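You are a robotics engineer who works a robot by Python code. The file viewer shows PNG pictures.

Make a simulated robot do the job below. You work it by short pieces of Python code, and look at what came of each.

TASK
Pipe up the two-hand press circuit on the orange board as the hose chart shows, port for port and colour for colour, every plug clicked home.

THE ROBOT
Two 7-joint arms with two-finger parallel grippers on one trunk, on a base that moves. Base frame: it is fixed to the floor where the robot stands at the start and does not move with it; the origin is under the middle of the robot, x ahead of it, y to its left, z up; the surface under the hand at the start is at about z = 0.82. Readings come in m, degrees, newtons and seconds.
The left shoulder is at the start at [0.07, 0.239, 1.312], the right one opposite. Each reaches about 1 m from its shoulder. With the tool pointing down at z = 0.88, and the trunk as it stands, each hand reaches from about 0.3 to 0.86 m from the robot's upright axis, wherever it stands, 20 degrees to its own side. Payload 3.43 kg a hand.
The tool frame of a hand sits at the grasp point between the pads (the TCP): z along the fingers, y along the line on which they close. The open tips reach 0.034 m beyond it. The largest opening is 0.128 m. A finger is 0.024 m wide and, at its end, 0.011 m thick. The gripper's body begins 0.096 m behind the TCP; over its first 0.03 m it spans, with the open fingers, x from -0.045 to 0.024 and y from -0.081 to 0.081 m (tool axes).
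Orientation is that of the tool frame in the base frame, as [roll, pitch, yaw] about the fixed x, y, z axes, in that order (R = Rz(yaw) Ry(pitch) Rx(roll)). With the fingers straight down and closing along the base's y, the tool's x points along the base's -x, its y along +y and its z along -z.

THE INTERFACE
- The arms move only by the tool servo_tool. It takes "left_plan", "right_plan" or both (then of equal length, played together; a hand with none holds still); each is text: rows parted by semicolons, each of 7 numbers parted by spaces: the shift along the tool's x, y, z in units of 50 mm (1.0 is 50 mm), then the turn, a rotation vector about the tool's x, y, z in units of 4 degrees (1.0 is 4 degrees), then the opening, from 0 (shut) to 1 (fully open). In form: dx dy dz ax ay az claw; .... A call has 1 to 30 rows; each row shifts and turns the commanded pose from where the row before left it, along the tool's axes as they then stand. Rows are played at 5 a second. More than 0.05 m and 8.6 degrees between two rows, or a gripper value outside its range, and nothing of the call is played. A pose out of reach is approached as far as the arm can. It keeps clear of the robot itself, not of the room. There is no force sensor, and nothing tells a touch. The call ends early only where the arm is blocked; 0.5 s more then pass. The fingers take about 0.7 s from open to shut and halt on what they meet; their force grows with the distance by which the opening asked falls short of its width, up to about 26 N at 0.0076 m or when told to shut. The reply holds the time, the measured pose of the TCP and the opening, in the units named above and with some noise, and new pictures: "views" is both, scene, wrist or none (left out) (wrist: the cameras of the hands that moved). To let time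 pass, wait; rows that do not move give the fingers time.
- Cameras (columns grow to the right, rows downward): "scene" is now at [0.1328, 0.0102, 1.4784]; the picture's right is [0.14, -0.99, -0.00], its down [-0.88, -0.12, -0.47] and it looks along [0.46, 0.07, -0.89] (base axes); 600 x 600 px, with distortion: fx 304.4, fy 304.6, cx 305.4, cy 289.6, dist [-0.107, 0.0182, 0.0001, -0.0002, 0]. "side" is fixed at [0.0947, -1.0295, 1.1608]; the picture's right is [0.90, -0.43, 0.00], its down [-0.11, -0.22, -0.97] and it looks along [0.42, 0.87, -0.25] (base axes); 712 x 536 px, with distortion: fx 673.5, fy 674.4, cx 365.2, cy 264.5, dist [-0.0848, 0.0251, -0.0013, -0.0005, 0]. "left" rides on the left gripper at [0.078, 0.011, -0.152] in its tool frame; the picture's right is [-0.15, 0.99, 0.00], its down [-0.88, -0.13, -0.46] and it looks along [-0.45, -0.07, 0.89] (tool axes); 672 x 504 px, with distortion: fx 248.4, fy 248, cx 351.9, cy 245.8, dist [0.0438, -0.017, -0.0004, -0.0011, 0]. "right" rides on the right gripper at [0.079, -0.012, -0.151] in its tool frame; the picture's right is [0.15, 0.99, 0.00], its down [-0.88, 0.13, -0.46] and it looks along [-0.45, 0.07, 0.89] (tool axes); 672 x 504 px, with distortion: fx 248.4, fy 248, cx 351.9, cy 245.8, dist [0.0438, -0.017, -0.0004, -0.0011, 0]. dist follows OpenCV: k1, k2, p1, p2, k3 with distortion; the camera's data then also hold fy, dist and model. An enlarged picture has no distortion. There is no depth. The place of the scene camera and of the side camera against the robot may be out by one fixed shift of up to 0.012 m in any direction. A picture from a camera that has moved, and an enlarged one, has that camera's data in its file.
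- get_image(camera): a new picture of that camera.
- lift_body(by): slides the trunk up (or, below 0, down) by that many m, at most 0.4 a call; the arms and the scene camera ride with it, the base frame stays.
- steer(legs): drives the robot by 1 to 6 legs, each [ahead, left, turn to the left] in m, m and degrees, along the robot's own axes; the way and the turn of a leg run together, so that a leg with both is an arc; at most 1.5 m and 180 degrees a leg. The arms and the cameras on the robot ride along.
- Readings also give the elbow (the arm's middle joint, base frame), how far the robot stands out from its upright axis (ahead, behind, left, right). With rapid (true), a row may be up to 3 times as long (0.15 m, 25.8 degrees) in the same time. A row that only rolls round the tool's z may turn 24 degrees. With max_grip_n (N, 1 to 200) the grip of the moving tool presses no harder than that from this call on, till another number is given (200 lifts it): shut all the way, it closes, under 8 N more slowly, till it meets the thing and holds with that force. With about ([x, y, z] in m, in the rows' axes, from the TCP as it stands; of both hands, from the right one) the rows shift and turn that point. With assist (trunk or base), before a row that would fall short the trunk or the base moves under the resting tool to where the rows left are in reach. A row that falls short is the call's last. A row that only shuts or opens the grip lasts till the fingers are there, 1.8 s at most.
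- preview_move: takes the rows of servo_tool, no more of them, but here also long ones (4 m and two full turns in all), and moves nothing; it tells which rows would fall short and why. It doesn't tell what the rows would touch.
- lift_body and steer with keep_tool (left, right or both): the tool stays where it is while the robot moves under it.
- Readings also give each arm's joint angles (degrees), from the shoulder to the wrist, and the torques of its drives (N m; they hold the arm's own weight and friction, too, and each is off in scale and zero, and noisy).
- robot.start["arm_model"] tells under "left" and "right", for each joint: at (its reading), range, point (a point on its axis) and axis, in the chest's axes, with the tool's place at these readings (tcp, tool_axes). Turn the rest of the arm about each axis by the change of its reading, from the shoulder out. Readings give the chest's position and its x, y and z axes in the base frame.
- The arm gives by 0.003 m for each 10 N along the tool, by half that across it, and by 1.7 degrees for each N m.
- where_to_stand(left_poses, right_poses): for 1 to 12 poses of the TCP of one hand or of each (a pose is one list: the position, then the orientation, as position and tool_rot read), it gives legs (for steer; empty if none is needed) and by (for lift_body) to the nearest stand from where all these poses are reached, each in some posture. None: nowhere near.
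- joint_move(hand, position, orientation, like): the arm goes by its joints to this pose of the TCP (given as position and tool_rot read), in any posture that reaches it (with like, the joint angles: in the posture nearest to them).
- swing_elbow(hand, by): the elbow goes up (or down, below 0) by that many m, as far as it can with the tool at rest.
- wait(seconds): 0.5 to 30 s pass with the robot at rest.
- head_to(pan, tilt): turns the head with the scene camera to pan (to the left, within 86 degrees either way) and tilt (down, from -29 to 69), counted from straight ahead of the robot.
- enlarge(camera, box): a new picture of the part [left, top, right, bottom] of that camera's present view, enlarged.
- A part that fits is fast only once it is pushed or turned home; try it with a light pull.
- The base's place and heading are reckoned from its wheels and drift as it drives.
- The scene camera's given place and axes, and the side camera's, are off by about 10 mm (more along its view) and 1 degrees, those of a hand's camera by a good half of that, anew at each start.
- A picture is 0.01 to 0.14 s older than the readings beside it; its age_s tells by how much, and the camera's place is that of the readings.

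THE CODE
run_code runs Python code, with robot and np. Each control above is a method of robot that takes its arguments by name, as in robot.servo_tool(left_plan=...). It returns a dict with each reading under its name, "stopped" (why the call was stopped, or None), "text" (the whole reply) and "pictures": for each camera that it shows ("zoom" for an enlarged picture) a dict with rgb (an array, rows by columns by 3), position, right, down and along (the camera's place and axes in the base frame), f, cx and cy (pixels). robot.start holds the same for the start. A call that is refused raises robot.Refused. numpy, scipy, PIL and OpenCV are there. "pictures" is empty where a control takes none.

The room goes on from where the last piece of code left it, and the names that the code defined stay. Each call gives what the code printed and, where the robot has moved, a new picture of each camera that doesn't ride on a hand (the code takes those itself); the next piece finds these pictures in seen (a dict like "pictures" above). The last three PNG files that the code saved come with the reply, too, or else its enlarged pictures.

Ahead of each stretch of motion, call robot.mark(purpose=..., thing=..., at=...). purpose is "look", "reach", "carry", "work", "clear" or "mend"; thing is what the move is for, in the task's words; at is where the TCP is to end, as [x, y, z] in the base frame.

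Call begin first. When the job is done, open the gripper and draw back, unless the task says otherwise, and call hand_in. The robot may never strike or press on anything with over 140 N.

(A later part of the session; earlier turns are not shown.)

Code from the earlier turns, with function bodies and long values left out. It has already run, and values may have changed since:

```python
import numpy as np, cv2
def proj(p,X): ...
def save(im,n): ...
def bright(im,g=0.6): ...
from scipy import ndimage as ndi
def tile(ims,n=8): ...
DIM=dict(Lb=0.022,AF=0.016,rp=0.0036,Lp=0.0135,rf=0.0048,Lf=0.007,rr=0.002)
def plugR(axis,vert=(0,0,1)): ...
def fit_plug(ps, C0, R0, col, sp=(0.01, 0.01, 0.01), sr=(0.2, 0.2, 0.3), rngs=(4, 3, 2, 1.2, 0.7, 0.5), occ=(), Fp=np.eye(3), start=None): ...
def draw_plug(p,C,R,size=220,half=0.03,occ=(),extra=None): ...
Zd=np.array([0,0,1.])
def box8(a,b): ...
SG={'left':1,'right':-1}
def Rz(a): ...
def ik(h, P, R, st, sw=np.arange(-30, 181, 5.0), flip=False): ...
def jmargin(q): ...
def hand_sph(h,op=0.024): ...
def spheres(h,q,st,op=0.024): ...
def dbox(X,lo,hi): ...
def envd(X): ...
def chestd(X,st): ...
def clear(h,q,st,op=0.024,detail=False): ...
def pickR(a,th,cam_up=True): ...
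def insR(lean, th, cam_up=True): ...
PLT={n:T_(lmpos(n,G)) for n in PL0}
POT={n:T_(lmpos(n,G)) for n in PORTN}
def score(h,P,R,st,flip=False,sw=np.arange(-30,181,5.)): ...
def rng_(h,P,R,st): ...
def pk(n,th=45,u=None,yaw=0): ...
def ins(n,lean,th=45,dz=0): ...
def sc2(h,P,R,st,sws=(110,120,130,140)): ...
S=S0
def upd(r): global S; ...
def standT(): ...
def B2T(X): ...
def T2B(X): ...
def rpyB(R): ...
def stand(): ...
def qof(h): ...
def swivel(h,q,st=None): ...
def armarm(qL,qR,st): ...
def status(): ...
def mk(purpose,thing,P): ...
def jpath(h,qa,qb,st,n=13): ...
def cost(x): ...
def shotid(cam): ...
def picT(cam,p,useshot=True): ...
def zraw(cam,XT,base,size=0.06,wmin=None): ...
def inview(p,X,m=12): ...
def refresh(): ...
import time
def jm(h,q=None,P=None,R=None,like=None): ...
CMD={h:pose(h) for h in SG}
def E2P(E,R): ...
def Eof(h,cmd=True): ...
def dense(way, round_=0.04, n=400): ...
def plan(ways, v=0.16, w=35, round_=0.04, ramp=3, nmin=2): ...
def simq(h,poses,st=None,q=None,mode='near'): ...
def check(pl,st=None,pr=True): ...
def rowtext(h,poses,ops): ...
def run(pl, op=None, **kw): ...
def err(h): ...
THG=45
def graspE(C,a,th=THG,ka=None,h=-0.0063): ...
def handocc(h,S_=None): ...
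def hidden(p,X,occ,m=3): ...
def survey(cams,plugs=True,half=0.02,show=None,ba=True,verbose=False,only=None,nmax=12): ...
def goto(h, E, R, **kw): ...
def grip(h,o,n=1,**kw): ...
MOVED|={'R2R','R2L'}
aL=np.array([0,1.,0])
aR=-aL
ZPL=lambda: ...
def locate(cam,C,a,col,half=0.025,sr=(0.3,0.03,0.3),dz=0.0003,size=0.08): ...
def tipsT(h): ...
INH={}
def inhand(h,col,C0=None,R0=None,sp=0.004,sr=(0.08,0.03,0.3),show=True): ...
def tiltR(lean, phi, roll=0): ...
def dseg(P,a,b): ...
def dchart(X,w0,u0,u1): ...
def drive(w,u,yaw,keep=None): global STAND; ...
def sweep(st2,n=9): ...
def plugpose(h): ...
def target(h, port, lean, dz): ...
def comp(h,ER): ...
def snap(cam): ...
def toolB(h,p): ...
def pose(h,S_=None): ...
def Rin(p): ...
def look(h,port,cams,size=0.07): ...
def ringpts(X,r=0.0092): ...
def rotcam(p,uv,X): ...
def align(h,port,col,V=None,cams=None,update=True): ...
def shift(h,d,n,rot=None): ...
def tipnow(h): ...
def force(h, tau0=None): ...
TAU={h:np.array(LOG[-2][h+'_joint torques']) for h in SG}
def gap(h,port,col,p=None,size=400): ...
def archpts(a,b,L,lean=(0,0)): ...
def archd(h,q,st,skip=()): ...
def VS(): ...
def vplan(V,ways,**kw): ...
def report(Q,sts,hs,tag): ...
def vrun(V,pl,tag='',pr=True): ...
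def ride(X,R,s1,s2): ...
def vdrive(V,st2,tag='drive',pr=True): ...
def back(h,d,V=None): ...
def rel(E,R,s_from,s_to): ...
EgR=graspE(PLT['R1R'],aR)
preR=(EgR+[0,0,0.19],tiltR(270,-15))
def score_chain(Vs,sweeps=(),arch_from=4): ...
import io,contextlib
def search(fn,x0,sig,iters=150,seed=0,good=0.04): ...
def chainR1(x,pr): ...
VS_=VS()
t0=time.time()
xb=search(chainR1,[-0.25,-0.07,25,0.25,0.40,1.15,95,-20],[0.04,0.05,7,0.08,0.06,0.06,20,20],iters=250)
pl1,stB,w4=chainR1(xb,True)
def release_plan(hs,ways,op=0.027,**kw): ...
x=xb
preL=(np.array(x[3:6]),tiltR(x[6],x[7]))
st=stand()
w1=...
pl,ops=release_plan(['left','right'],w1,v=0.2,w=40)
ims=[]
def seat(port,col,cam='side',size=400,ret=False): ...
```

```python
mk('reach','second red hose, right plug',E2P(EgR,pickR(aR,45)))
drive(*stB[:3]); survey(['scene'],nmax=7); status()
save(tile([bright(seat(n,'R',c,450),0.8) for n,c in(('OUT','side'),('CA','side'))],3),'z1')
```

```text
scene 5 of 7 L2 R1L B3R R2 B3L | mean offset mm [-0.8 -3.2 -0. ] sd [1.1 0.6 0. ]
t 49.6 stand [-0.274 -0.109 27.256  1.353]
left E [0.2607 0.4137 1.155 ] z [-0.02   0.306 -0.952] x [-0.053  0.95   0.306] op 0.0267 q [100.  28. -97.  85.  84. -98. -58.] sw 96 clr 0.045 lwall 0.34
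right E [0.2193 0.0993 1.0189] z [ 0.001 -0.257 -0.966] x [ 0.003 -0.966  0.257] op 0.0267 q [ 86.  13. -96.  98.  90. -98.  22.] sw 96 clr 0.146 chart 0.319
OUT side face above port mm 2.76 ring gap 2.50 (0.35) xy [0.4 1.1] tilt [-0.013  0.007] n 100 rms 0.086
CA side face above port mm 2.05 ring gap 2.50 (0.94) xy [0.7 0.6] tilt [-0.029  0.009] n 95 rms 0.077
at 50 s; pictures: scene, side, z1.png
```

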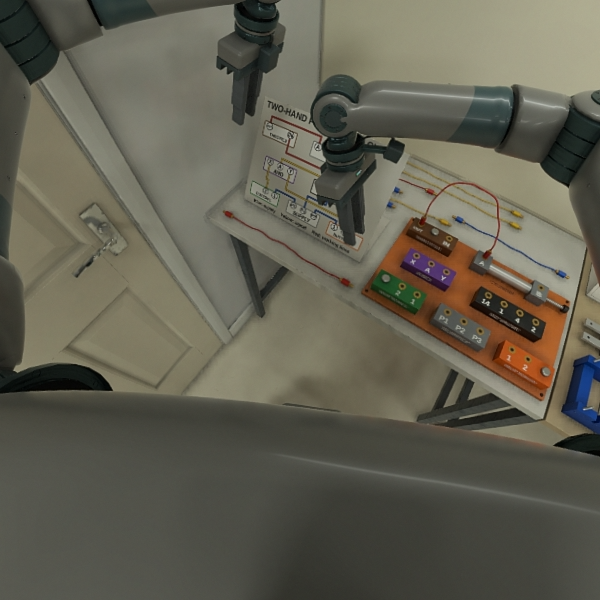

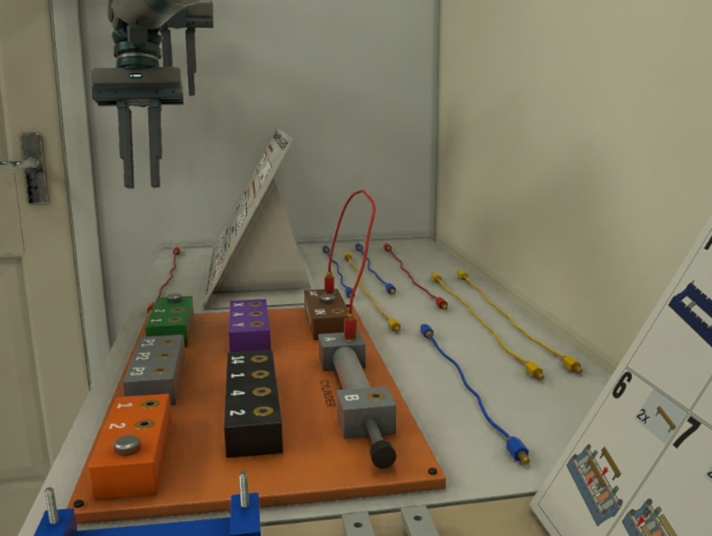

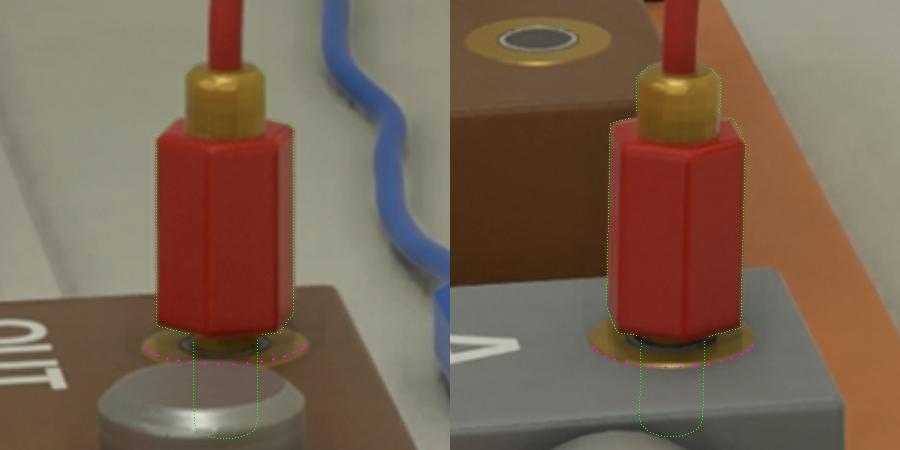

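```python
def approach(h,C,a,dz=0.025,via=(),other=None,op=0.022,go=True,th=THG,**kw):
    Eg=graspE(C,a,th); ways={h:list(via)+[(Eg+[0,0,dz],pickR(a,th))]}
    if other: ways.update(other)
    pl=plan(ways,**{**dict(v=0.18,w=38,ramp=3.5),**kw}); V=vrun(VS(),pl)
    if go and V: run(pl,{h:op})
    return V
def find(h,C,a,col,half=0.025):
    f,p=locate(h,C,a,col,half=half,dz=0.0006); ax=f['R'][:,2]*[1,1,0]; ax/=np.linalg.norm(ax)
    save(tile([draw_plug(p,f['C'],f['R'],504,0.045),snap(h)['rgb']],2),'z1'); return f['C'].copy(),ax
approach('right',PLT['R1R'],aR); status(); MOVED|={'R1R','R1L'}
C,ax=find('right',PLT['R1R'],aR,'R'); print(PLT['R1R'],err('right'))
```

```text
rows 8 arm-arm 0.077@2
    right clr 0.056@7 chart s0 arch 0.237@4 OUT-CA s47 jm 7 sw 116 q [70, -11, -113, 48, 88, -108, 1]
t 51.7 stand [-0.274 -0.109 27.156  1.356]
left E [0.263  0.412  1.1549] z [-0.02   0.307 -0.951] x [-0.054  0.95   0.308] op 0.0267 q [100.  28. -97.  85.  84. -98. -58.] sw 96 clr 0.046 lwall 0.34
right E [0.222  0.0965 0.8516] z [-0.006 -0.706 -0.708] x [-0.003 -0.708  0.706] op 0.0216 q [  70.  -11. -114.   48.   89. -107.    1.] sw 118 clr 0.059 chart 0.248
plug [0.2206 0.0951 0.8257] axis [-0.0012 -0.9999 -0.0138] roll -1.4 n 134 rms 0.069
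[0.2191 0.094  0.8269] (array([ 2.86,  2.8 , -2.52]), array([ 0.07,  0.12, -0.35]))
at 52 s; pictures: scene, side, z1.png
```

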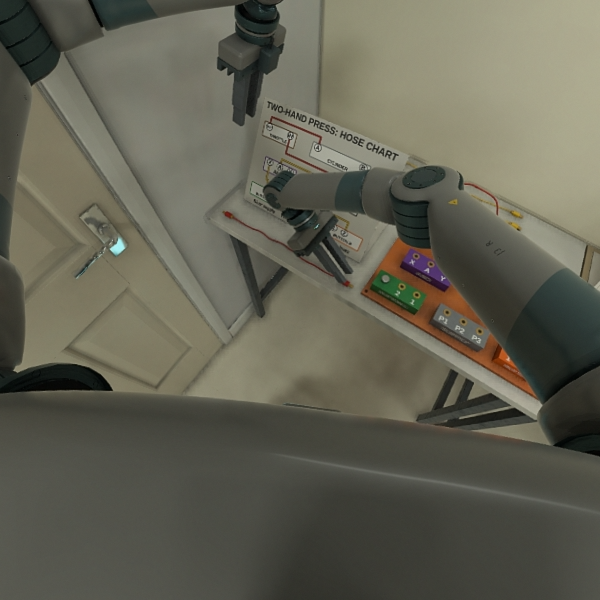

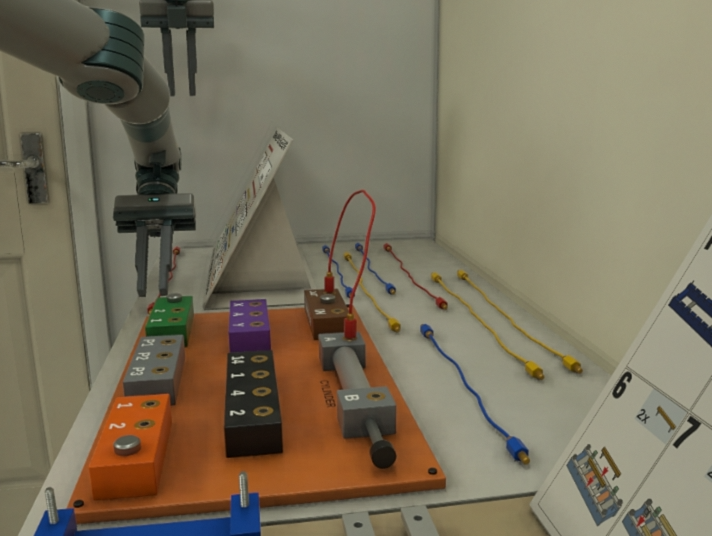

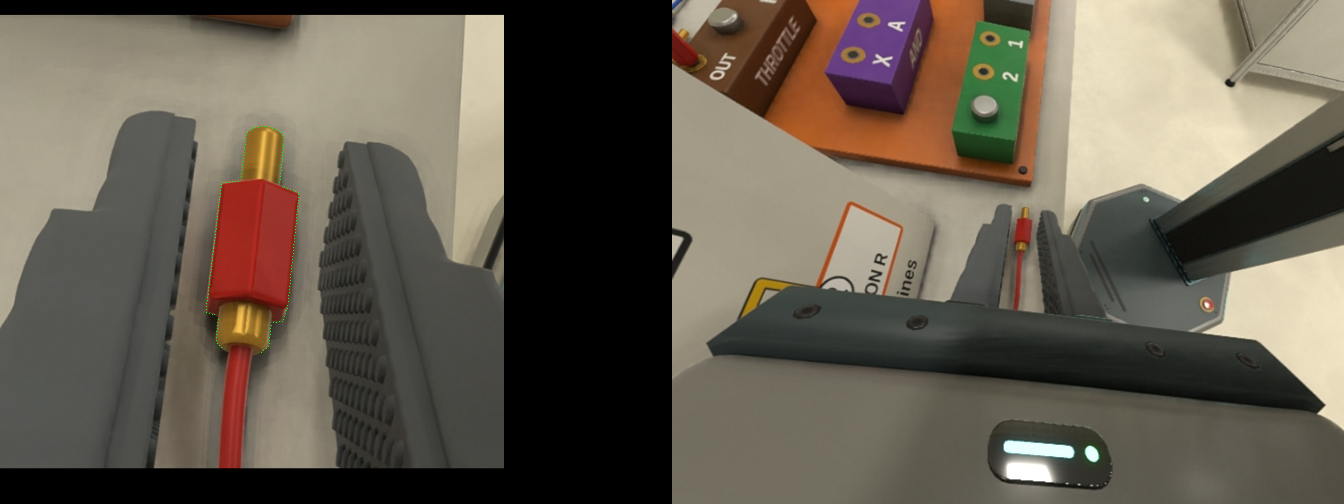

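```python
def grab(h,C,ax,col,op=None,side=0.0,th=THG,yaw=0):
    a2=Rz(yaw)@ax; Rg=pickR(a2,th); Eg=graspE(C,a2,th,ka=0.0083-0.024*np.cos(np.radians(th)),h=-0.0060)+np.array([side,0,0]); Ec,Rc=comp(h,(Eg,Rg))
    E0,_=Eof(h); far=np.linalg.norm((E0-Ec)[:2])>0.006
    pl=plan({h:([(Ec+[0,0,0.018],Rc)] if far else [])+[(Ec,Rc)]},v=0.07,round_=0.012,ramp=2.5); vrun(VS(),pl)
    N=len(pl[h]); pl[h]+=[pl[h][-1]]*2
    run(pl,{h:[op]*(N+1)+[0.0]})
    print('opening',S[h+'_opening'],'E-target',((Eof(h,False)[0]-Eg)*1000).round(1))
    c0=Rg.T@(C-E2P(Eg,Rg)); c0[1]=0
    INH[h],im=inhand(h,col,c0,Rin(90-th),sp=0.001,sr=(0.03,0.01,0.3)); print('expected',(c0*1000).round(2)); save(im,'z1')
mk('reach','second red hose, right plug',E2P(graspE(C,ax),pickR(ax,45)))
grab('right',C,ax,'R')
```

```text
rows 4 arm-arm 0.111@0
    right clr 0.046@3 chart s0 arch 0.256@0 OUT-CA s0 jm 8 sw 118 q [67, -13, -114, 43, 86, -106, -2]
opening 0.0146 E-target [ 0.7 -1.2  0.5]
right in hand [-2.36  0.11 37.21] axis [0.7098 0.0003 0.7044] pitch 45.2 tip [14.72  0.11 54.17] n 122 rms 0.074
expected [-1.63  0.   35.89]
at 53 s; pictures: scene, side, z1.png
```

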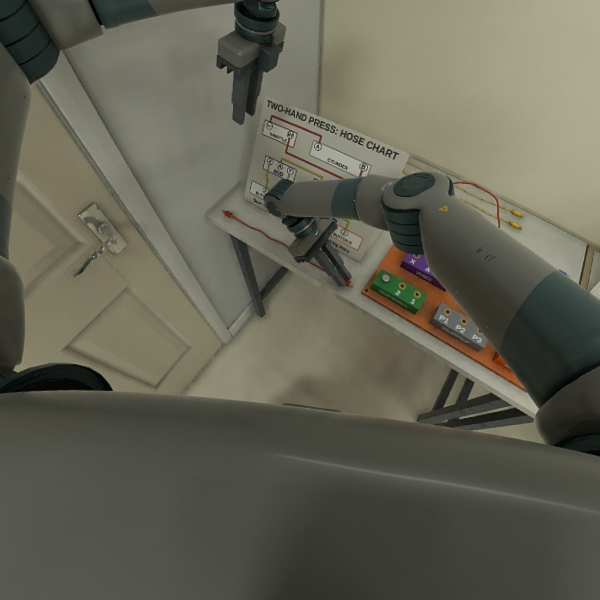

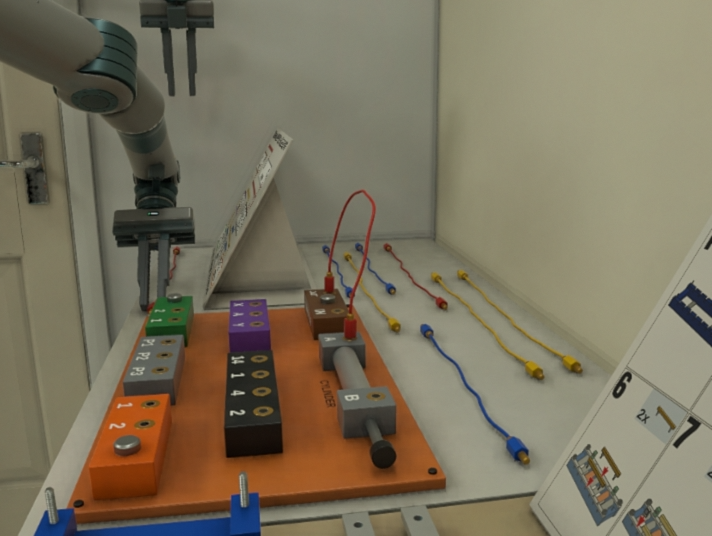

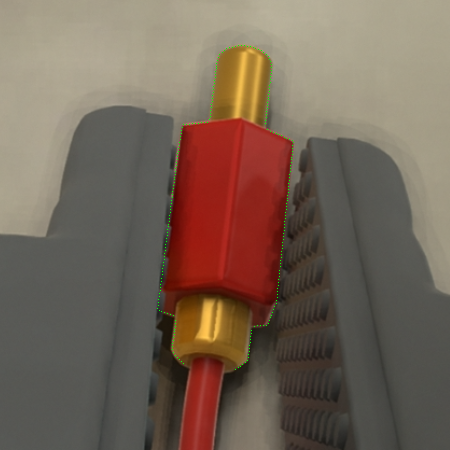

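```python
E0=Eof('right')[0]; CLg=PLT['R1L']+[0,-0.165,0]; EL=graspE(CLg,aL); El,Rl=Eof('left')
w4={'right':[(E0+[0,0,0.04],tiltR(270,-40)),(np.array([0.22,0.05,0.95]),tiltR(270,-5)),(np.array([0.22,0.0,0.96]),tiltR(265,20))],'left':[(El*0.7+0.3*(EL+[0,0,0.25]),Rl),(EL+[-0.02,0.02,0.17],tiltR(90,-25)),(EL+[0,0,0.04],tiltR(90,-45))]}
pl=plan(w4,v=0.18,w=38); vrun(VS(),pl)
mk('reach','second red hose, left plug (right plug lifted)',E2P(EL,pickR(aL,45)))
run(pl,{'left':0.022}); status()
C,ax=find('left',CLg,aL,'R',half=0.04)
```

```text
rows 12 arm-arm 0.039@5
    right clr 0.049@0 chart s0 arch 0.214@11 OUT-CA s24 jm 10 sw 96 q [76, 47, -99, 129, 61, -64, 29]
    left clr 0.043@4 lwall s48 arch 0.265@11 OUT-CA s40 jm 17 sw 121 q [77, 10, -119, 84, 54, -97, -30]
t 57.1 stand [-0.274 -0.109 27.156  1.356]
left E [0.2191 0.3433 0.8695] z [-0.002  0.707 -0.707] x [0.005 0.707 0.707] op 0.0213 q [  76.   11. -118.   86.   53.  -98.  -30.] sw 120 clr 0.073 chart 0.301
right E [0.2242 0.0001 0.9605] z [ 0.026  0.344 -0.939] x [-0.082 -0.935 -0.345] op 0.0146 q [  77.   47. -100.  130.   60.  -63.   30.] sw 97 clr 0.147 chart 0.232
plug [0.2253 0.3379 0.8261] axis [ 0.0041  0.9997 -0.0253] roll -0.6 n 96 rms 0.047
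at 57 s; pictures: scene, side, z1.png
```

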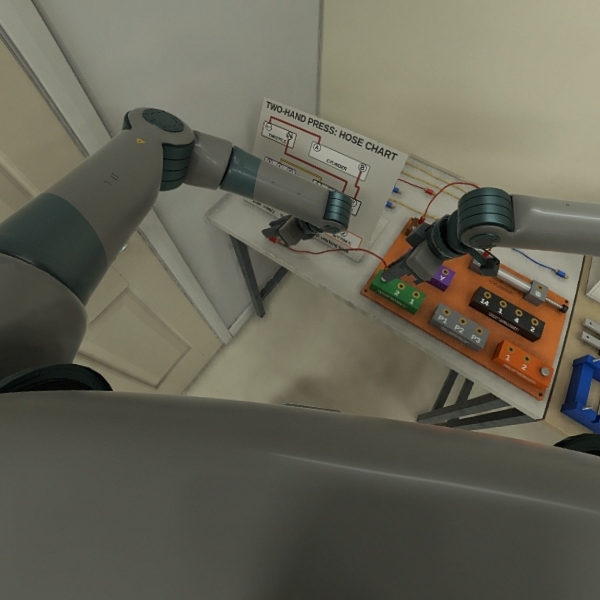

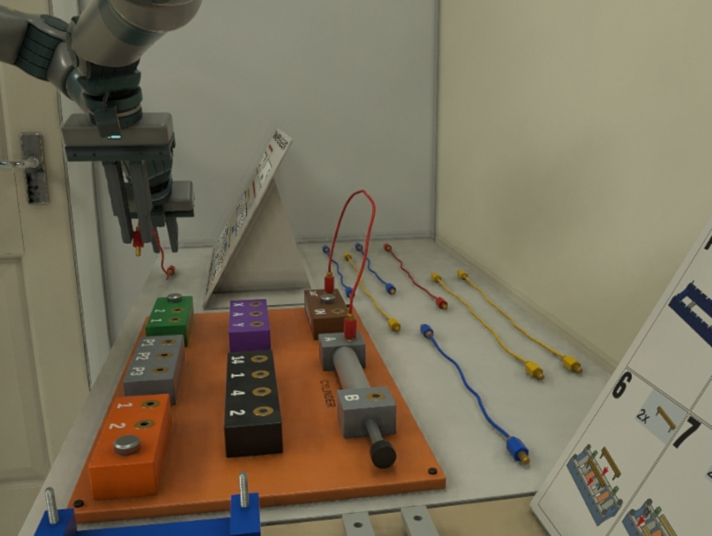

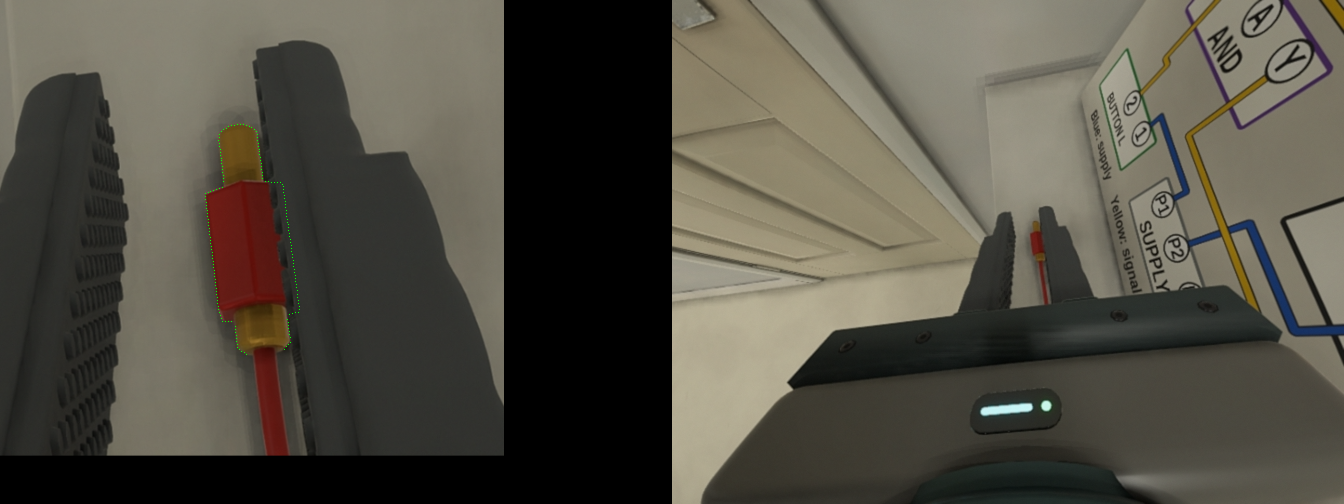

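```python
grab('left',C,ax,'R')
stI=(-0.2,-0.16,0,1.355); V=VS(); st=V['st']; EL0=Eof('left')[0]
cL=(np.array([0.36,-0.085,1.0]),tiltR(168,45)); cR=(np.array([0.31,-0.33,1.0]),tiltR(212,45))
wC={'left':[(EL0+[0,0,0.035],tiltR(90,-40)),(np.array([0.215,0.28,0.95]),tiltR(105,-5)),(np.array([0.21,0.22,0.99]),tiltR(150,30)),rel(*cL,stI,st)],'right':[rel(*cR,stI,st)]}
pl=plan(wC,v=0.18,w=40); V1=vrun(V,pl,'carry'); V2=vdrive(V1,stI)
V3=vrun(V2,vplan(V2,{'left':[target('left','IN',168,0.05),target('left','IN',168,0.008)],'right':[target('right','V4',212,0.05),target('right','V4',212,0.008)]},round_=0.06),'hover')
print(rel(*cL,stI,st)[0],rel(*cR,stI,st)[0])
```

```text
rows 6 arm-arm 0.085@5
    left clr 0.038@5 chart s7 arch 0.249@5 OUT-CA s40 jm 18 sw 120 q [71, 8, -118, 77, 49, -95, -32]
opening 0.0146 E-target [-0.8  2.   1.5]
left in hand [-2.03 -0.23 37.92] axis [0.7055 0.0031 0.7087] pitch 44.9 tip [14.95 -0.15 54.98] n 131 rms 0.048
expected [-1.63  0.   35.89]
carry rows 22 arm-arm 0.093@0
    left clr -0.001@14 lwall s49 arch 0.254@0 OUT-CA s40 jm 10 sw 76 q [48, 32, -74, 134, 14, -95, 71]
    right clr 0.144@0 chart s0 arch 0.206@21 OUT-CA s0 jm 2 sw 97 q [71, 60, -104, 142, 17, -57, 70]
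drive rows 11 arm-arm 0.190@0
    left clr 0.056@0 lwall s49 arch 0.120@10 OUT-CA s7 jm 10 sw 76 q [48, 32, -74, 134, 14, -95, 71]
    right clr 0.153@10 model s37 arch 0.173@5 OUT-CA s0 jm 2 sw 97 q [71, 60, -104, 142, 17, -57, 70]
hover rows 8 arm-arm 0.191@0
    left clr 0.085@7 chart s33 arch 0.047@5 OUT-CA s8 jm 11 sw 76 q [47, 30, -74, 106, 13, -69, 65]
    right clr 0.067@7 model s37 arch 0.166@7 OUT-CA s7 jm 3 sw 97 q [61, 54, -102, 122, 11, -45, 69]
[0.1902 0.2134 1.0009] [ 0.2576 -0.0274  1.0009]
at 59 s; pictures: scene, side, z1.png
```

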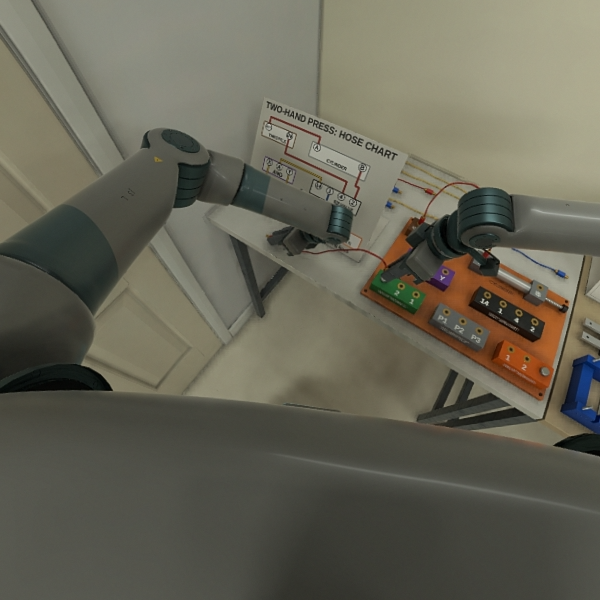

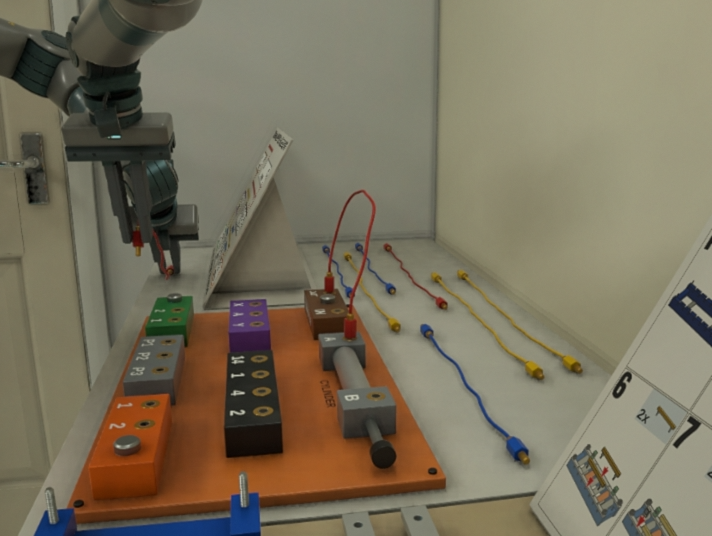

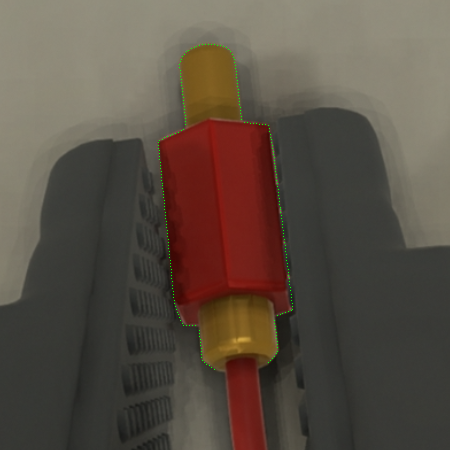

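```python
stI=(-0.22,-0.16,0,1.355)
wC={'left':[(EL0+[0,0,0.035],tiltR(90,-42)),(np.array([0.21,0.26,0.98]),tiltR(110,-15))],'right':[(np.array([0.25,-0.04,0.99]),tiltR(255,32))]}
pl=plan(wC,v=0.18,w=40); V1=vrun(V,pl,'carry'); V2=vdrive(V1,stI)
print([V2['cmd'][h][0] for h in SG])
def wH(): return {'left':[(np.array([0.40,-0.07,0.99]),tiltR(130,25)),(np.array([0.43,-0.08,0.95]),tiltR(168,45)),comp('left',target('left','IN',168,0.03)),comp('left',target('left','IN',168,0.008))],'right':[(np.array([0.34,-0.33,0.98]),tiltR(220,42)),comp('right',target('right','V4',212,0.05)),comp('right',target('right','V4',212,0.008))]}
V3=vrun(V2,vplan(V2,wH(),round_=0.04),'hover')
```

```text
carry rows 8 arm-arm 0.092@0
    left clr 0.041@0 chart s7 arch 0.252@0 OUT-CA s40 jm 19 sw 96 q [82, 20, -96, 95, 76, -96, -21]
    right clr 0.145@0 chart s0 arch 0.205@7 OUT-CA s14 jm 9 sw 93 q [72, 61, -96, 135, 50, -54, 36]
drive rows 11 arm-arm 0.217@0
    left clr 0.030@6 chart s7 arch 0.080@10 OUT-CA s9 jm 19 sw 96 q [82, 20, -96, 95, 76, -96, -21]
    right clr 0.167@10 model s37 arch 0.186@4 OUT-CA s0 jm 9 sw 93 q [72, 61, -96, 135, 50, -54, 36]
[array([ 0.3777, -0.0613,  1.0119]), array([ 0.2654, -0.3511,  1.0179])]
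hover rows 20 arm-arm 0.199@16
    left clr 0.082@19 board s37 arch 0.052@17 OUT-CA s8 jm 19 sw 75 q [47, 29, -73, 102, 13, -67, 63]
    right clr 0.067@19 model s37 arch 0.169@19 OUT-CA s7 jm 9 sw 93 q [57, 53, -95, 119, 15, -44, 63]
at 59 s; pictures: none, as the robot has not moved
```

```python
wC['left'][-1]=(np.array([0.195,0.255,0.98]),tiltR(110,-15))
pl=plan(wC,v=0.18,w=40)
mk('carry','second red hose',POT['IN']+[-0.02,0,0.05])
run(pl); vdrive(VS(),stI); drive(*stI[:3]); survey(['scene'],plugs=False,nmax=7); status()
V3=vrun(VS(),plan(wH(),round_=0.04),'hover')
save(np.zeros((8,8,3),np.uint8),'blank')
```

```text
drive rows 11 arm-arm 0.215@0
    left clr 0.051@6 chart s7 arch 0.101@10 OUT-CA s22 jm 18 sw 96 q [82, 22, -96, 100, 76, -97, -17]
    right clr 0.166@10 model s37 arch 0.191@4 OUT-CA s0 jm 8 sw 93 q [72, 61, -96, 136, 49, -54, 37]
scene 7 of 7 P1 CB R2 X V1 L2 P3 | mean offset mm [1.8 5.6 0. ] sd [1.1 0.7 0. ]
t 64.0 stand [-0.218 -0.163  0.269  1.356]
left E [ 0.3608 -0.0471  0.9822] z [ 0.028  0.262 -0.965] x [0.117 0.958 0.263] op 0.0146 q [ 82.  22. -96. 100.  76. -97. -17.] sw 96 clr 0.13 chart 0.329
right E [ 0.2788 -0.3352  0.9895] z [ 0.357  0.398 -0.845] x [-0.568 -0.626 -0.535] op 0.0146 q [ 72.  61. -96. 136.  49. -54.  37.] sw 93 clr 0.166 model 0.218
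hover rows 20 arm-arm 0.198@16
    left clr 0.084@19 board s37 arch 0.051@17 OUT-CA s8 jm 19 sw 76 q [48, 29, -74, 102, 14, -66, 64]
    right clr 0.070@19 model s37 arch 0.167@19 OUT-CA s7 jm 8 sw 93 q [57, 53, -95, 120, 16, -45, 62]
at 64 s; pictures: scene, side, blank.png
```

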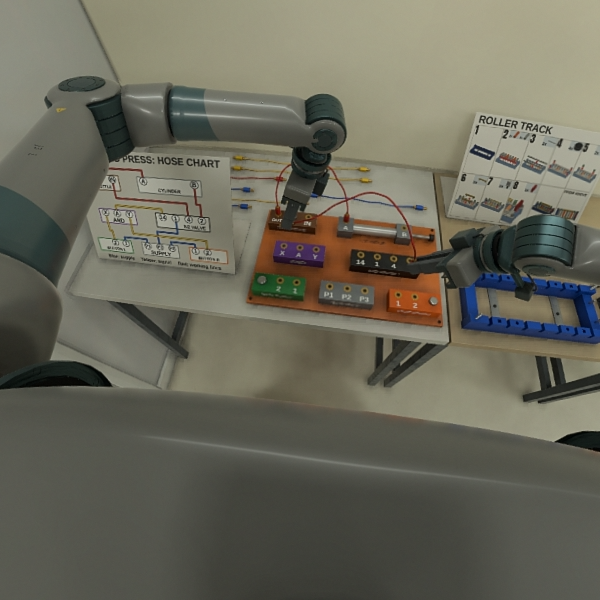

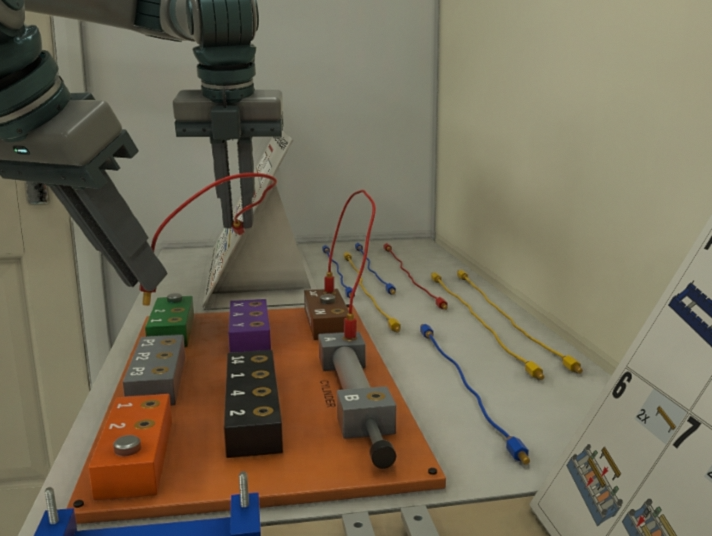

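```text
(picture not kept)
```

```python
run(plan(wH(),round_=0.04,v=0.18,w=38,ramp=4)); status()
AL=align('left','IN','R'); AR=align('right','V4','R')
save(tile(AL['ims']+AR['ims'],3),'z1')
```

```text
t 68.3 stand [-0.218 -0.163  0.269  1.356]
left E [ 0.4851 -0.0798  0.8982] z [ 0.686 -0.148 -0.712] x [-0.696  0.148 -0.702] op 0.0146 q [ 50.  30. -77. 103.  15. -67.  66.] sw 78 clr 0.082 chart 0.294
right E [ 0.3779 -0.3289  0.8968] z [ 0.604  0.375 -0.703] x [-0.596 -0.372 -0.711] op 0.0146 q [ 52.  53. -88. 119.  17. -45.  58.] sw 89 clr 0.067 model 0.267
left IN tip-port mm [-0.98  1.96  8.97] axis [-0.009  0.007 -1.   ] shift [-0.6  0.8  0.3] {'left': 125, 'right': 62, 'side': 71} left(-0.5,-0.5) right(2.6,1.4) side(0.1,0.4)
right V4 tip-port mm [-0.68 -2.97  8.08] axis [-0.001  0.    -1.   ] shift [-2.8 -1.6  0.1] {'right': 118, 'side': 39} right(2.3,1.3) side(-0.1,-0.1)
at 68 s; pictures: scene, side, z1.png
```

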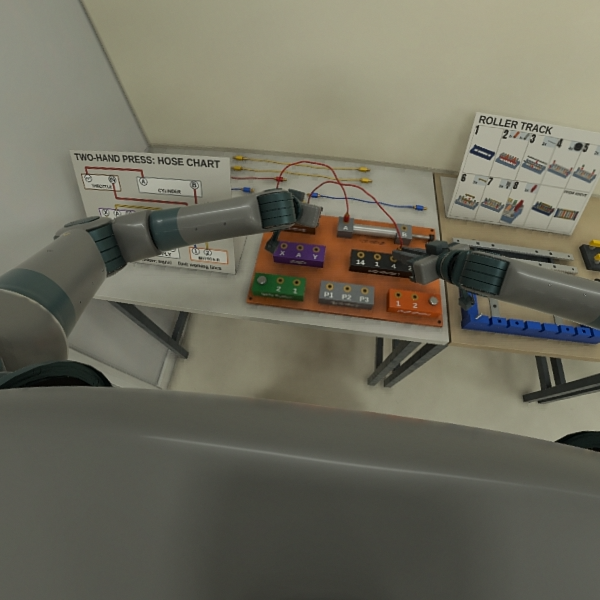

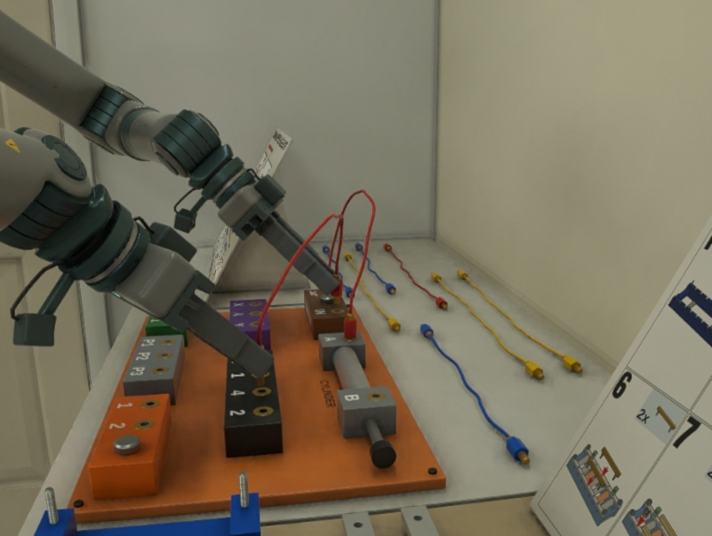

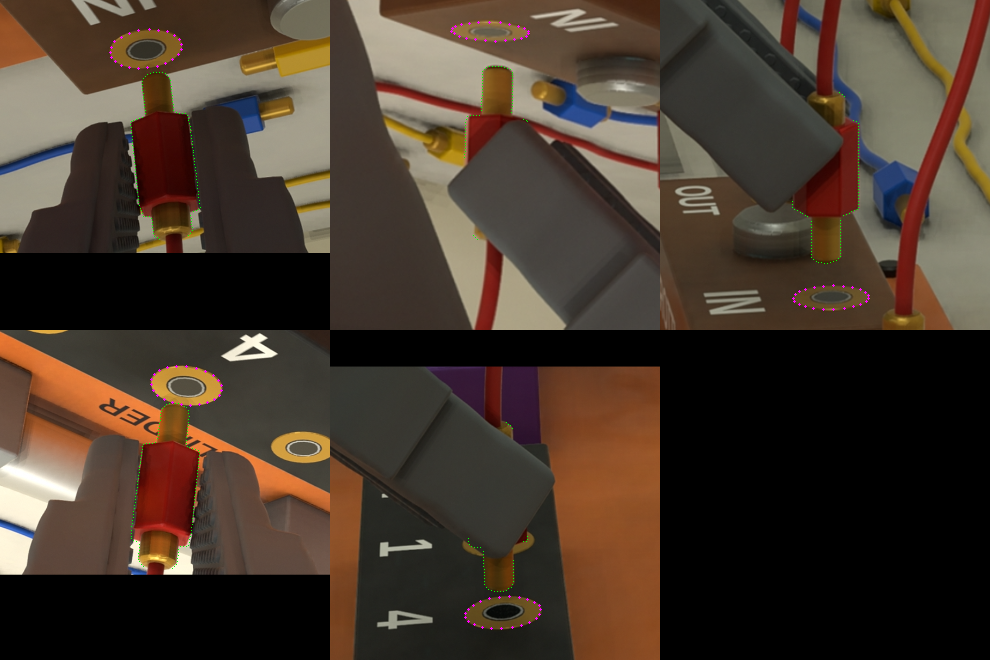

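```python
def enter(A,depth=0.005):
    # A: hand -> result of align
    pl={}
    for h,a_ in A.items():
        old=CMD[h]; d=-a_['d']; p1=shift(h,[d[0],d[1],d[2]+0.0035],3,rot=np.cross(a_['ax'],-Zd)*0.7); CMD[h]=p1[-1]
        pl[h]=p1+shift(h,[0,0,-0.0035-depth],3); CMD[h]=old; TAU[h]=np.array(S[h+'_joint torques'])
    run(pl)
mk('work','second red hose plugs into throttle IN and valve 4',CMD['left'][0]-[0,0,0.022])
enter({'left':AL,'right':AR},0.006)
g1,i1=gap('left','IN','R'); g2,i2=gap('right','V4','R')
save(tile([bright(i1,0.7),bright(i2,0.7)],3),'z1')
```

```text
left IN gap mm 8.20 (score 0.64) slip 0.16 tilt [ 0.009 -0.002] plug n 90 F [-0.8 -0.   4.4] err z 1.19
right V4 gap mm 9.45 (score 0.88) slip 0.04 tilt [ 0.005 -0.005] plug n 96 F [ 1.3 -0.6  3.2] err z -0.8
at 70 s; pictures: scene, side, z1.png
```

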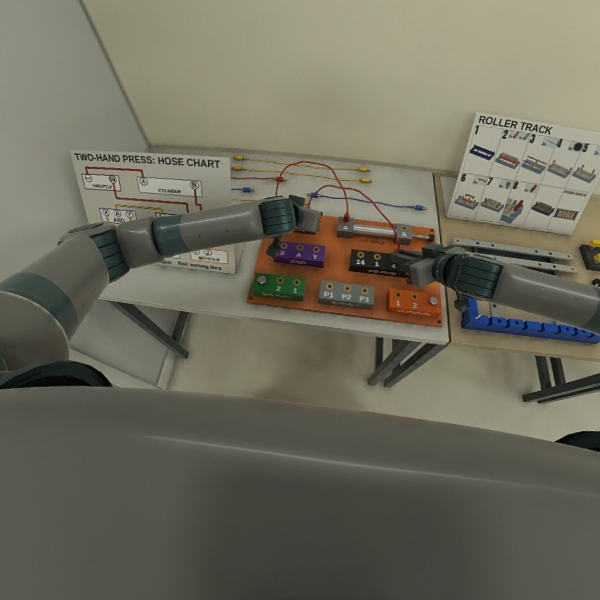

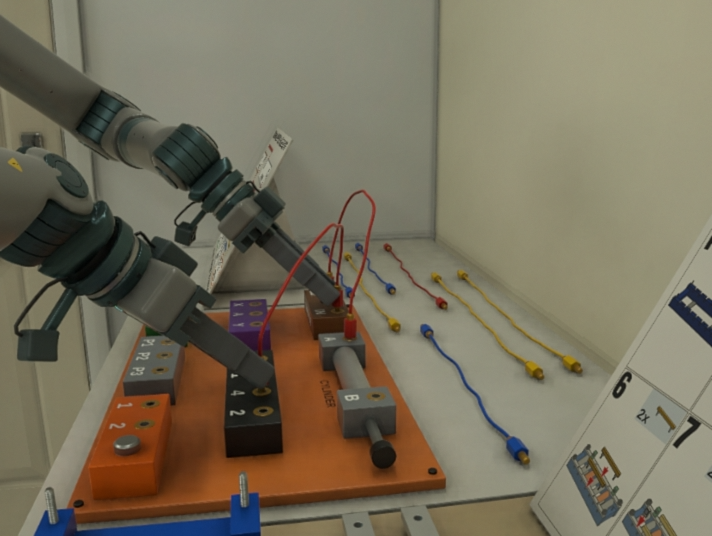

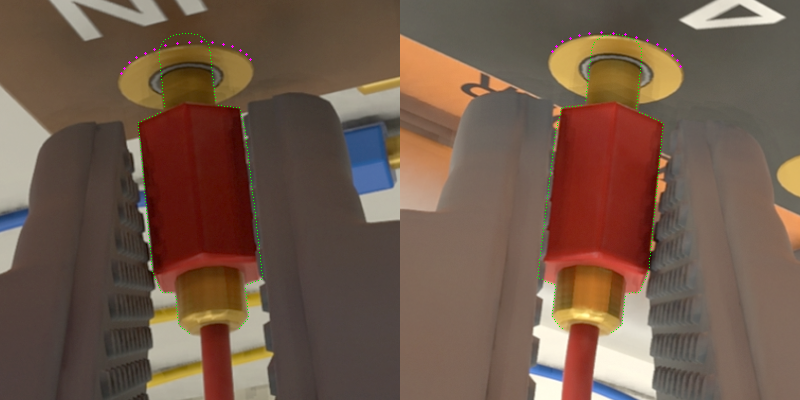

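```python
for k,(dl,dr) in enumerate([(0.0075,0.0085),(0.003,0.003),(0.003,0.003),(0.005,0.005)]):
    run({'left':shift('left',[0,0,-dl],2),'right':shift('right',[0,0,-dr],2)})
    g1,i1=gap('left','IN','R'); g2,i2=gap('right','V4','R')
i3=seat('IN','R')
save(tile([bright(i1,0.7),bright(i2,0.7),bright(i3,0.7)],3),'z1')
```

```text
left IN gap mm 5.55 (score 0.61) slip 0.17 tilt [ 0.02  -0.004] plug n 89 F [-4.5  1.3 14.6] err z 6.15
right V4 gap mm 5.00 (score 0.89) slip 0.04 tilt [ 0.014 -0.002] plug n 96 F [ 0.2 -2.6 12.4] err z 4.7
left IN gap mm 0.75 (score 0.61) slip 0.09 tilt [ 0.01  -0.001] plug n 91 F [-5.6  1.7 13.5] err z 3.83
right V4 gap mm 0.80 (score 0.72) slip 0.05 tilt [ 0.011 -0.003] plug n 96 F [-0.9 -2.1  9.4] err z 2.02
left IN gap mm 0.80 (score 0.66) slip 0.11 tilt [ 0.016 -0.   ] plug n 91 F [-6.3  3.4 16.1] err z 7.25
right V4 gap mm 0.70 (score 0.71) slip 0.06 tilt [ 0.014 -0.004] plug n 96 F [ 0.8 -2.8 11.6] err z 5.55
left IN gap mm 0.80 (score 0.59) slip -1.01 tilt [ 0.027 -0.004] plug n 91 F [-9.   4.4 26. ] err z 11.36
right V4 gap mm 0.90 (score 0.70) slip -1.1 tilt [0.02  0.009] plug n 96 F [ 2.8 -1.6 18.5] err z 8.94
IN side face above port mm -0.14 ring gap 0.85 (0.82) xy [0. 1.] tilt [-0.001  0.028] n 61 rms 0.087
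at 73 s; pictures: scene, side, z1.png
```

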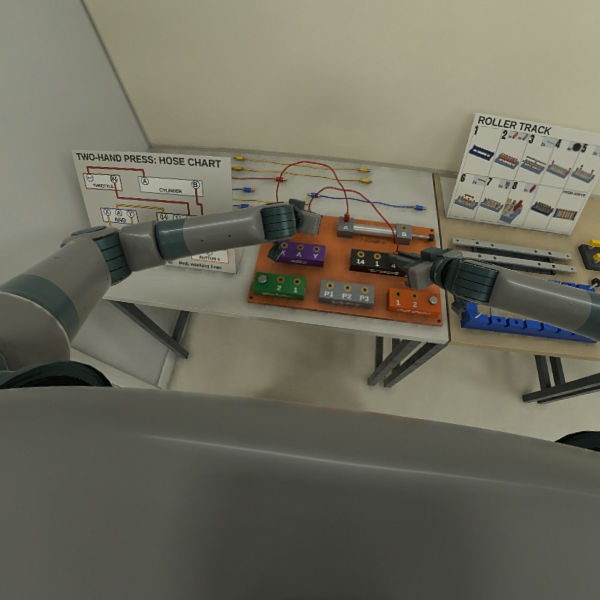

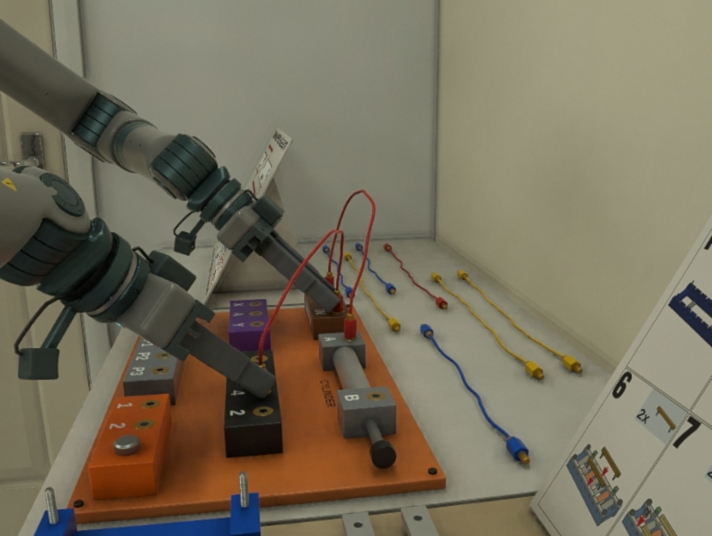

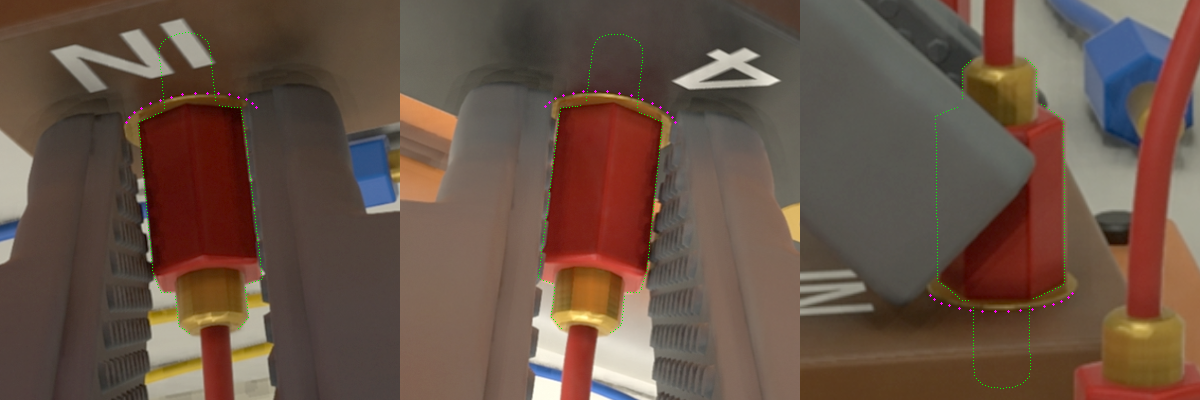

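```python
mk('work','second red hose plugs, light pull',CMD['left'][0]+[0,0,0.011])
run({'left':shift('left',[0,0,0.0165],4),'right':shift('right',[0,0,0.016],4)})
g1,i1=gap('left','IN','R'); g2,i2=gap('right','V4','R'); i3=seat('IN','R')
save(tile([bright(i1,0.7),bright(i2,0.7),bright(i3,0.7)],3),'z1')
```

```text
left IN gap mm 1.00 (score 0.63) slip -1.37 tilt [-0.007  0.006] plug n 94 F [ 1.2 -0.6 -9.1] err z -5.27
right V4 gap mm 1.00 (score 0.69) slip -1.16 tilt [-0.008 -0.014] plug n 97 F [ 0.3  0.8 -5.6] err z -7.17
IN side face above port mm 0.07 ring gap 0.90 (0.82) xy [0.3 0.6] tilt [-0.027  0.027] n 61 rms 0.088
at 74 s; pictures: scene, side, z1.png
```

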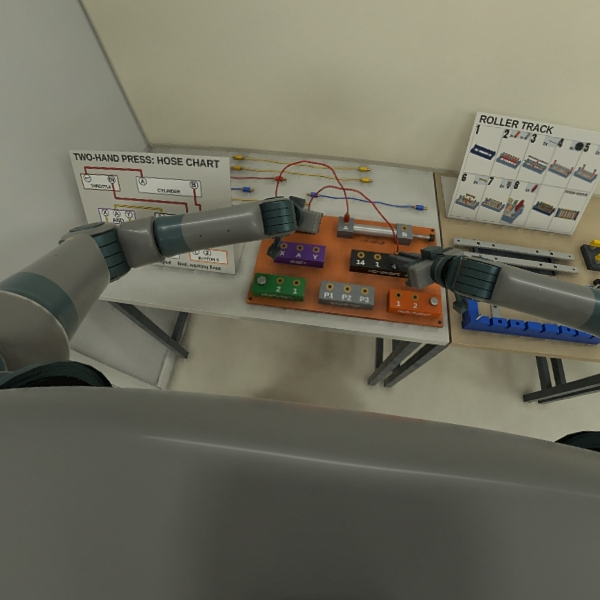

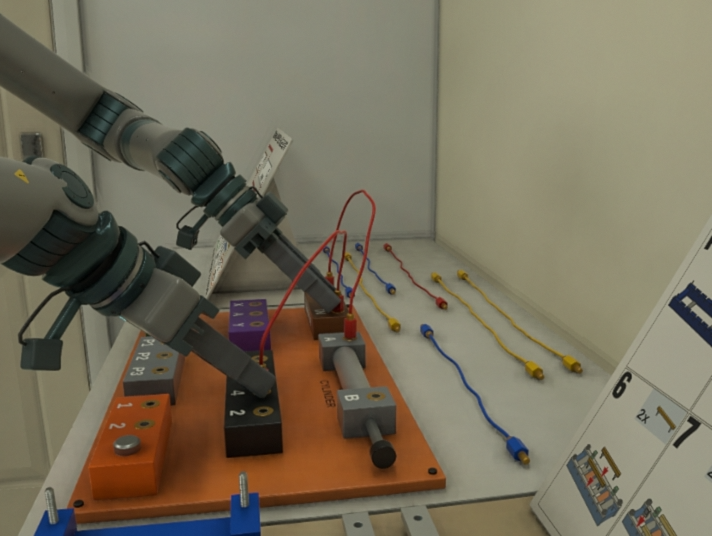

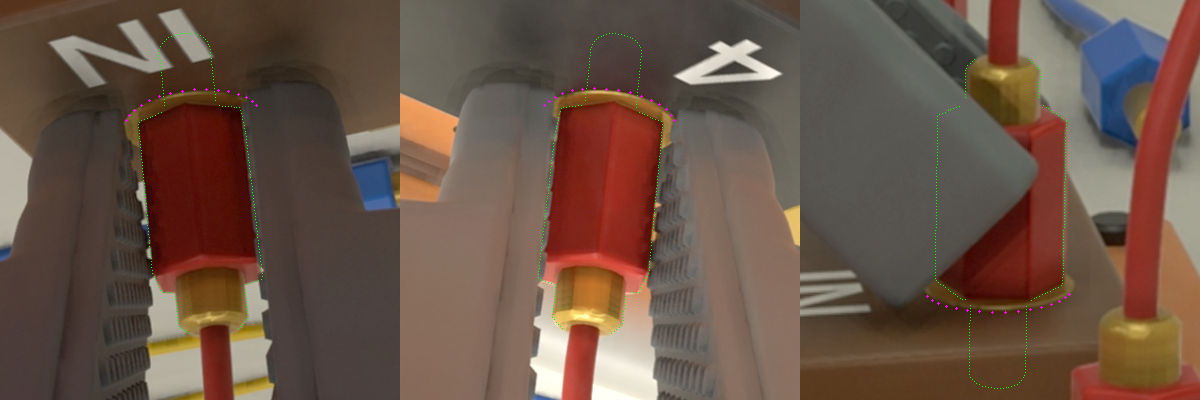

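```python
pl={'left':shift('left',[0,0,-0.0055],2),'right':shift('right',[0,0,-0.008],2)}
for h in pl: pl[h]+=[pl[h][-1]]
mk('clear','second red hose',pl['left'][-1][0])
run(pl,{h:[None,None,0.027] for h in SG})
g1,i1=gap('left','IN','R'); g2,i2=gap('right','V4','R'); i3=seat('IN','R'); i4=seat('CA','R')
save(tile([bright(i1,0.7),bright(i2,0.7),bright(i3,0.7),bright(i4,0.7)],4),'z1')
```

```text
left IN gap mm 0.40 (score 0.71) slip -1.05 tilt [ 0.005 -0.003] plug n 71 F [-0.1  0.2  0.7] err z -0.19
right V4 gap mm 1.95 (score 0.87) slip -2.82 tilt [ 0.001 -0.   ] plug n 100 F [0.1 0.5 3.6] err z 0.22
IN side face above port mm 1.88 ring gap 2.75 (0.75) xy [0.2 0.6] tilt [-0.025  0.012] n 61 rms 0.081
CA side face above port mm 2.06 ring gap 2.50 (0.94) xy [0.7 0.6] tilt [-0.029  0.006] n 95 rms 0.077
at 76 s; pictures: scene, side, z1.png
```

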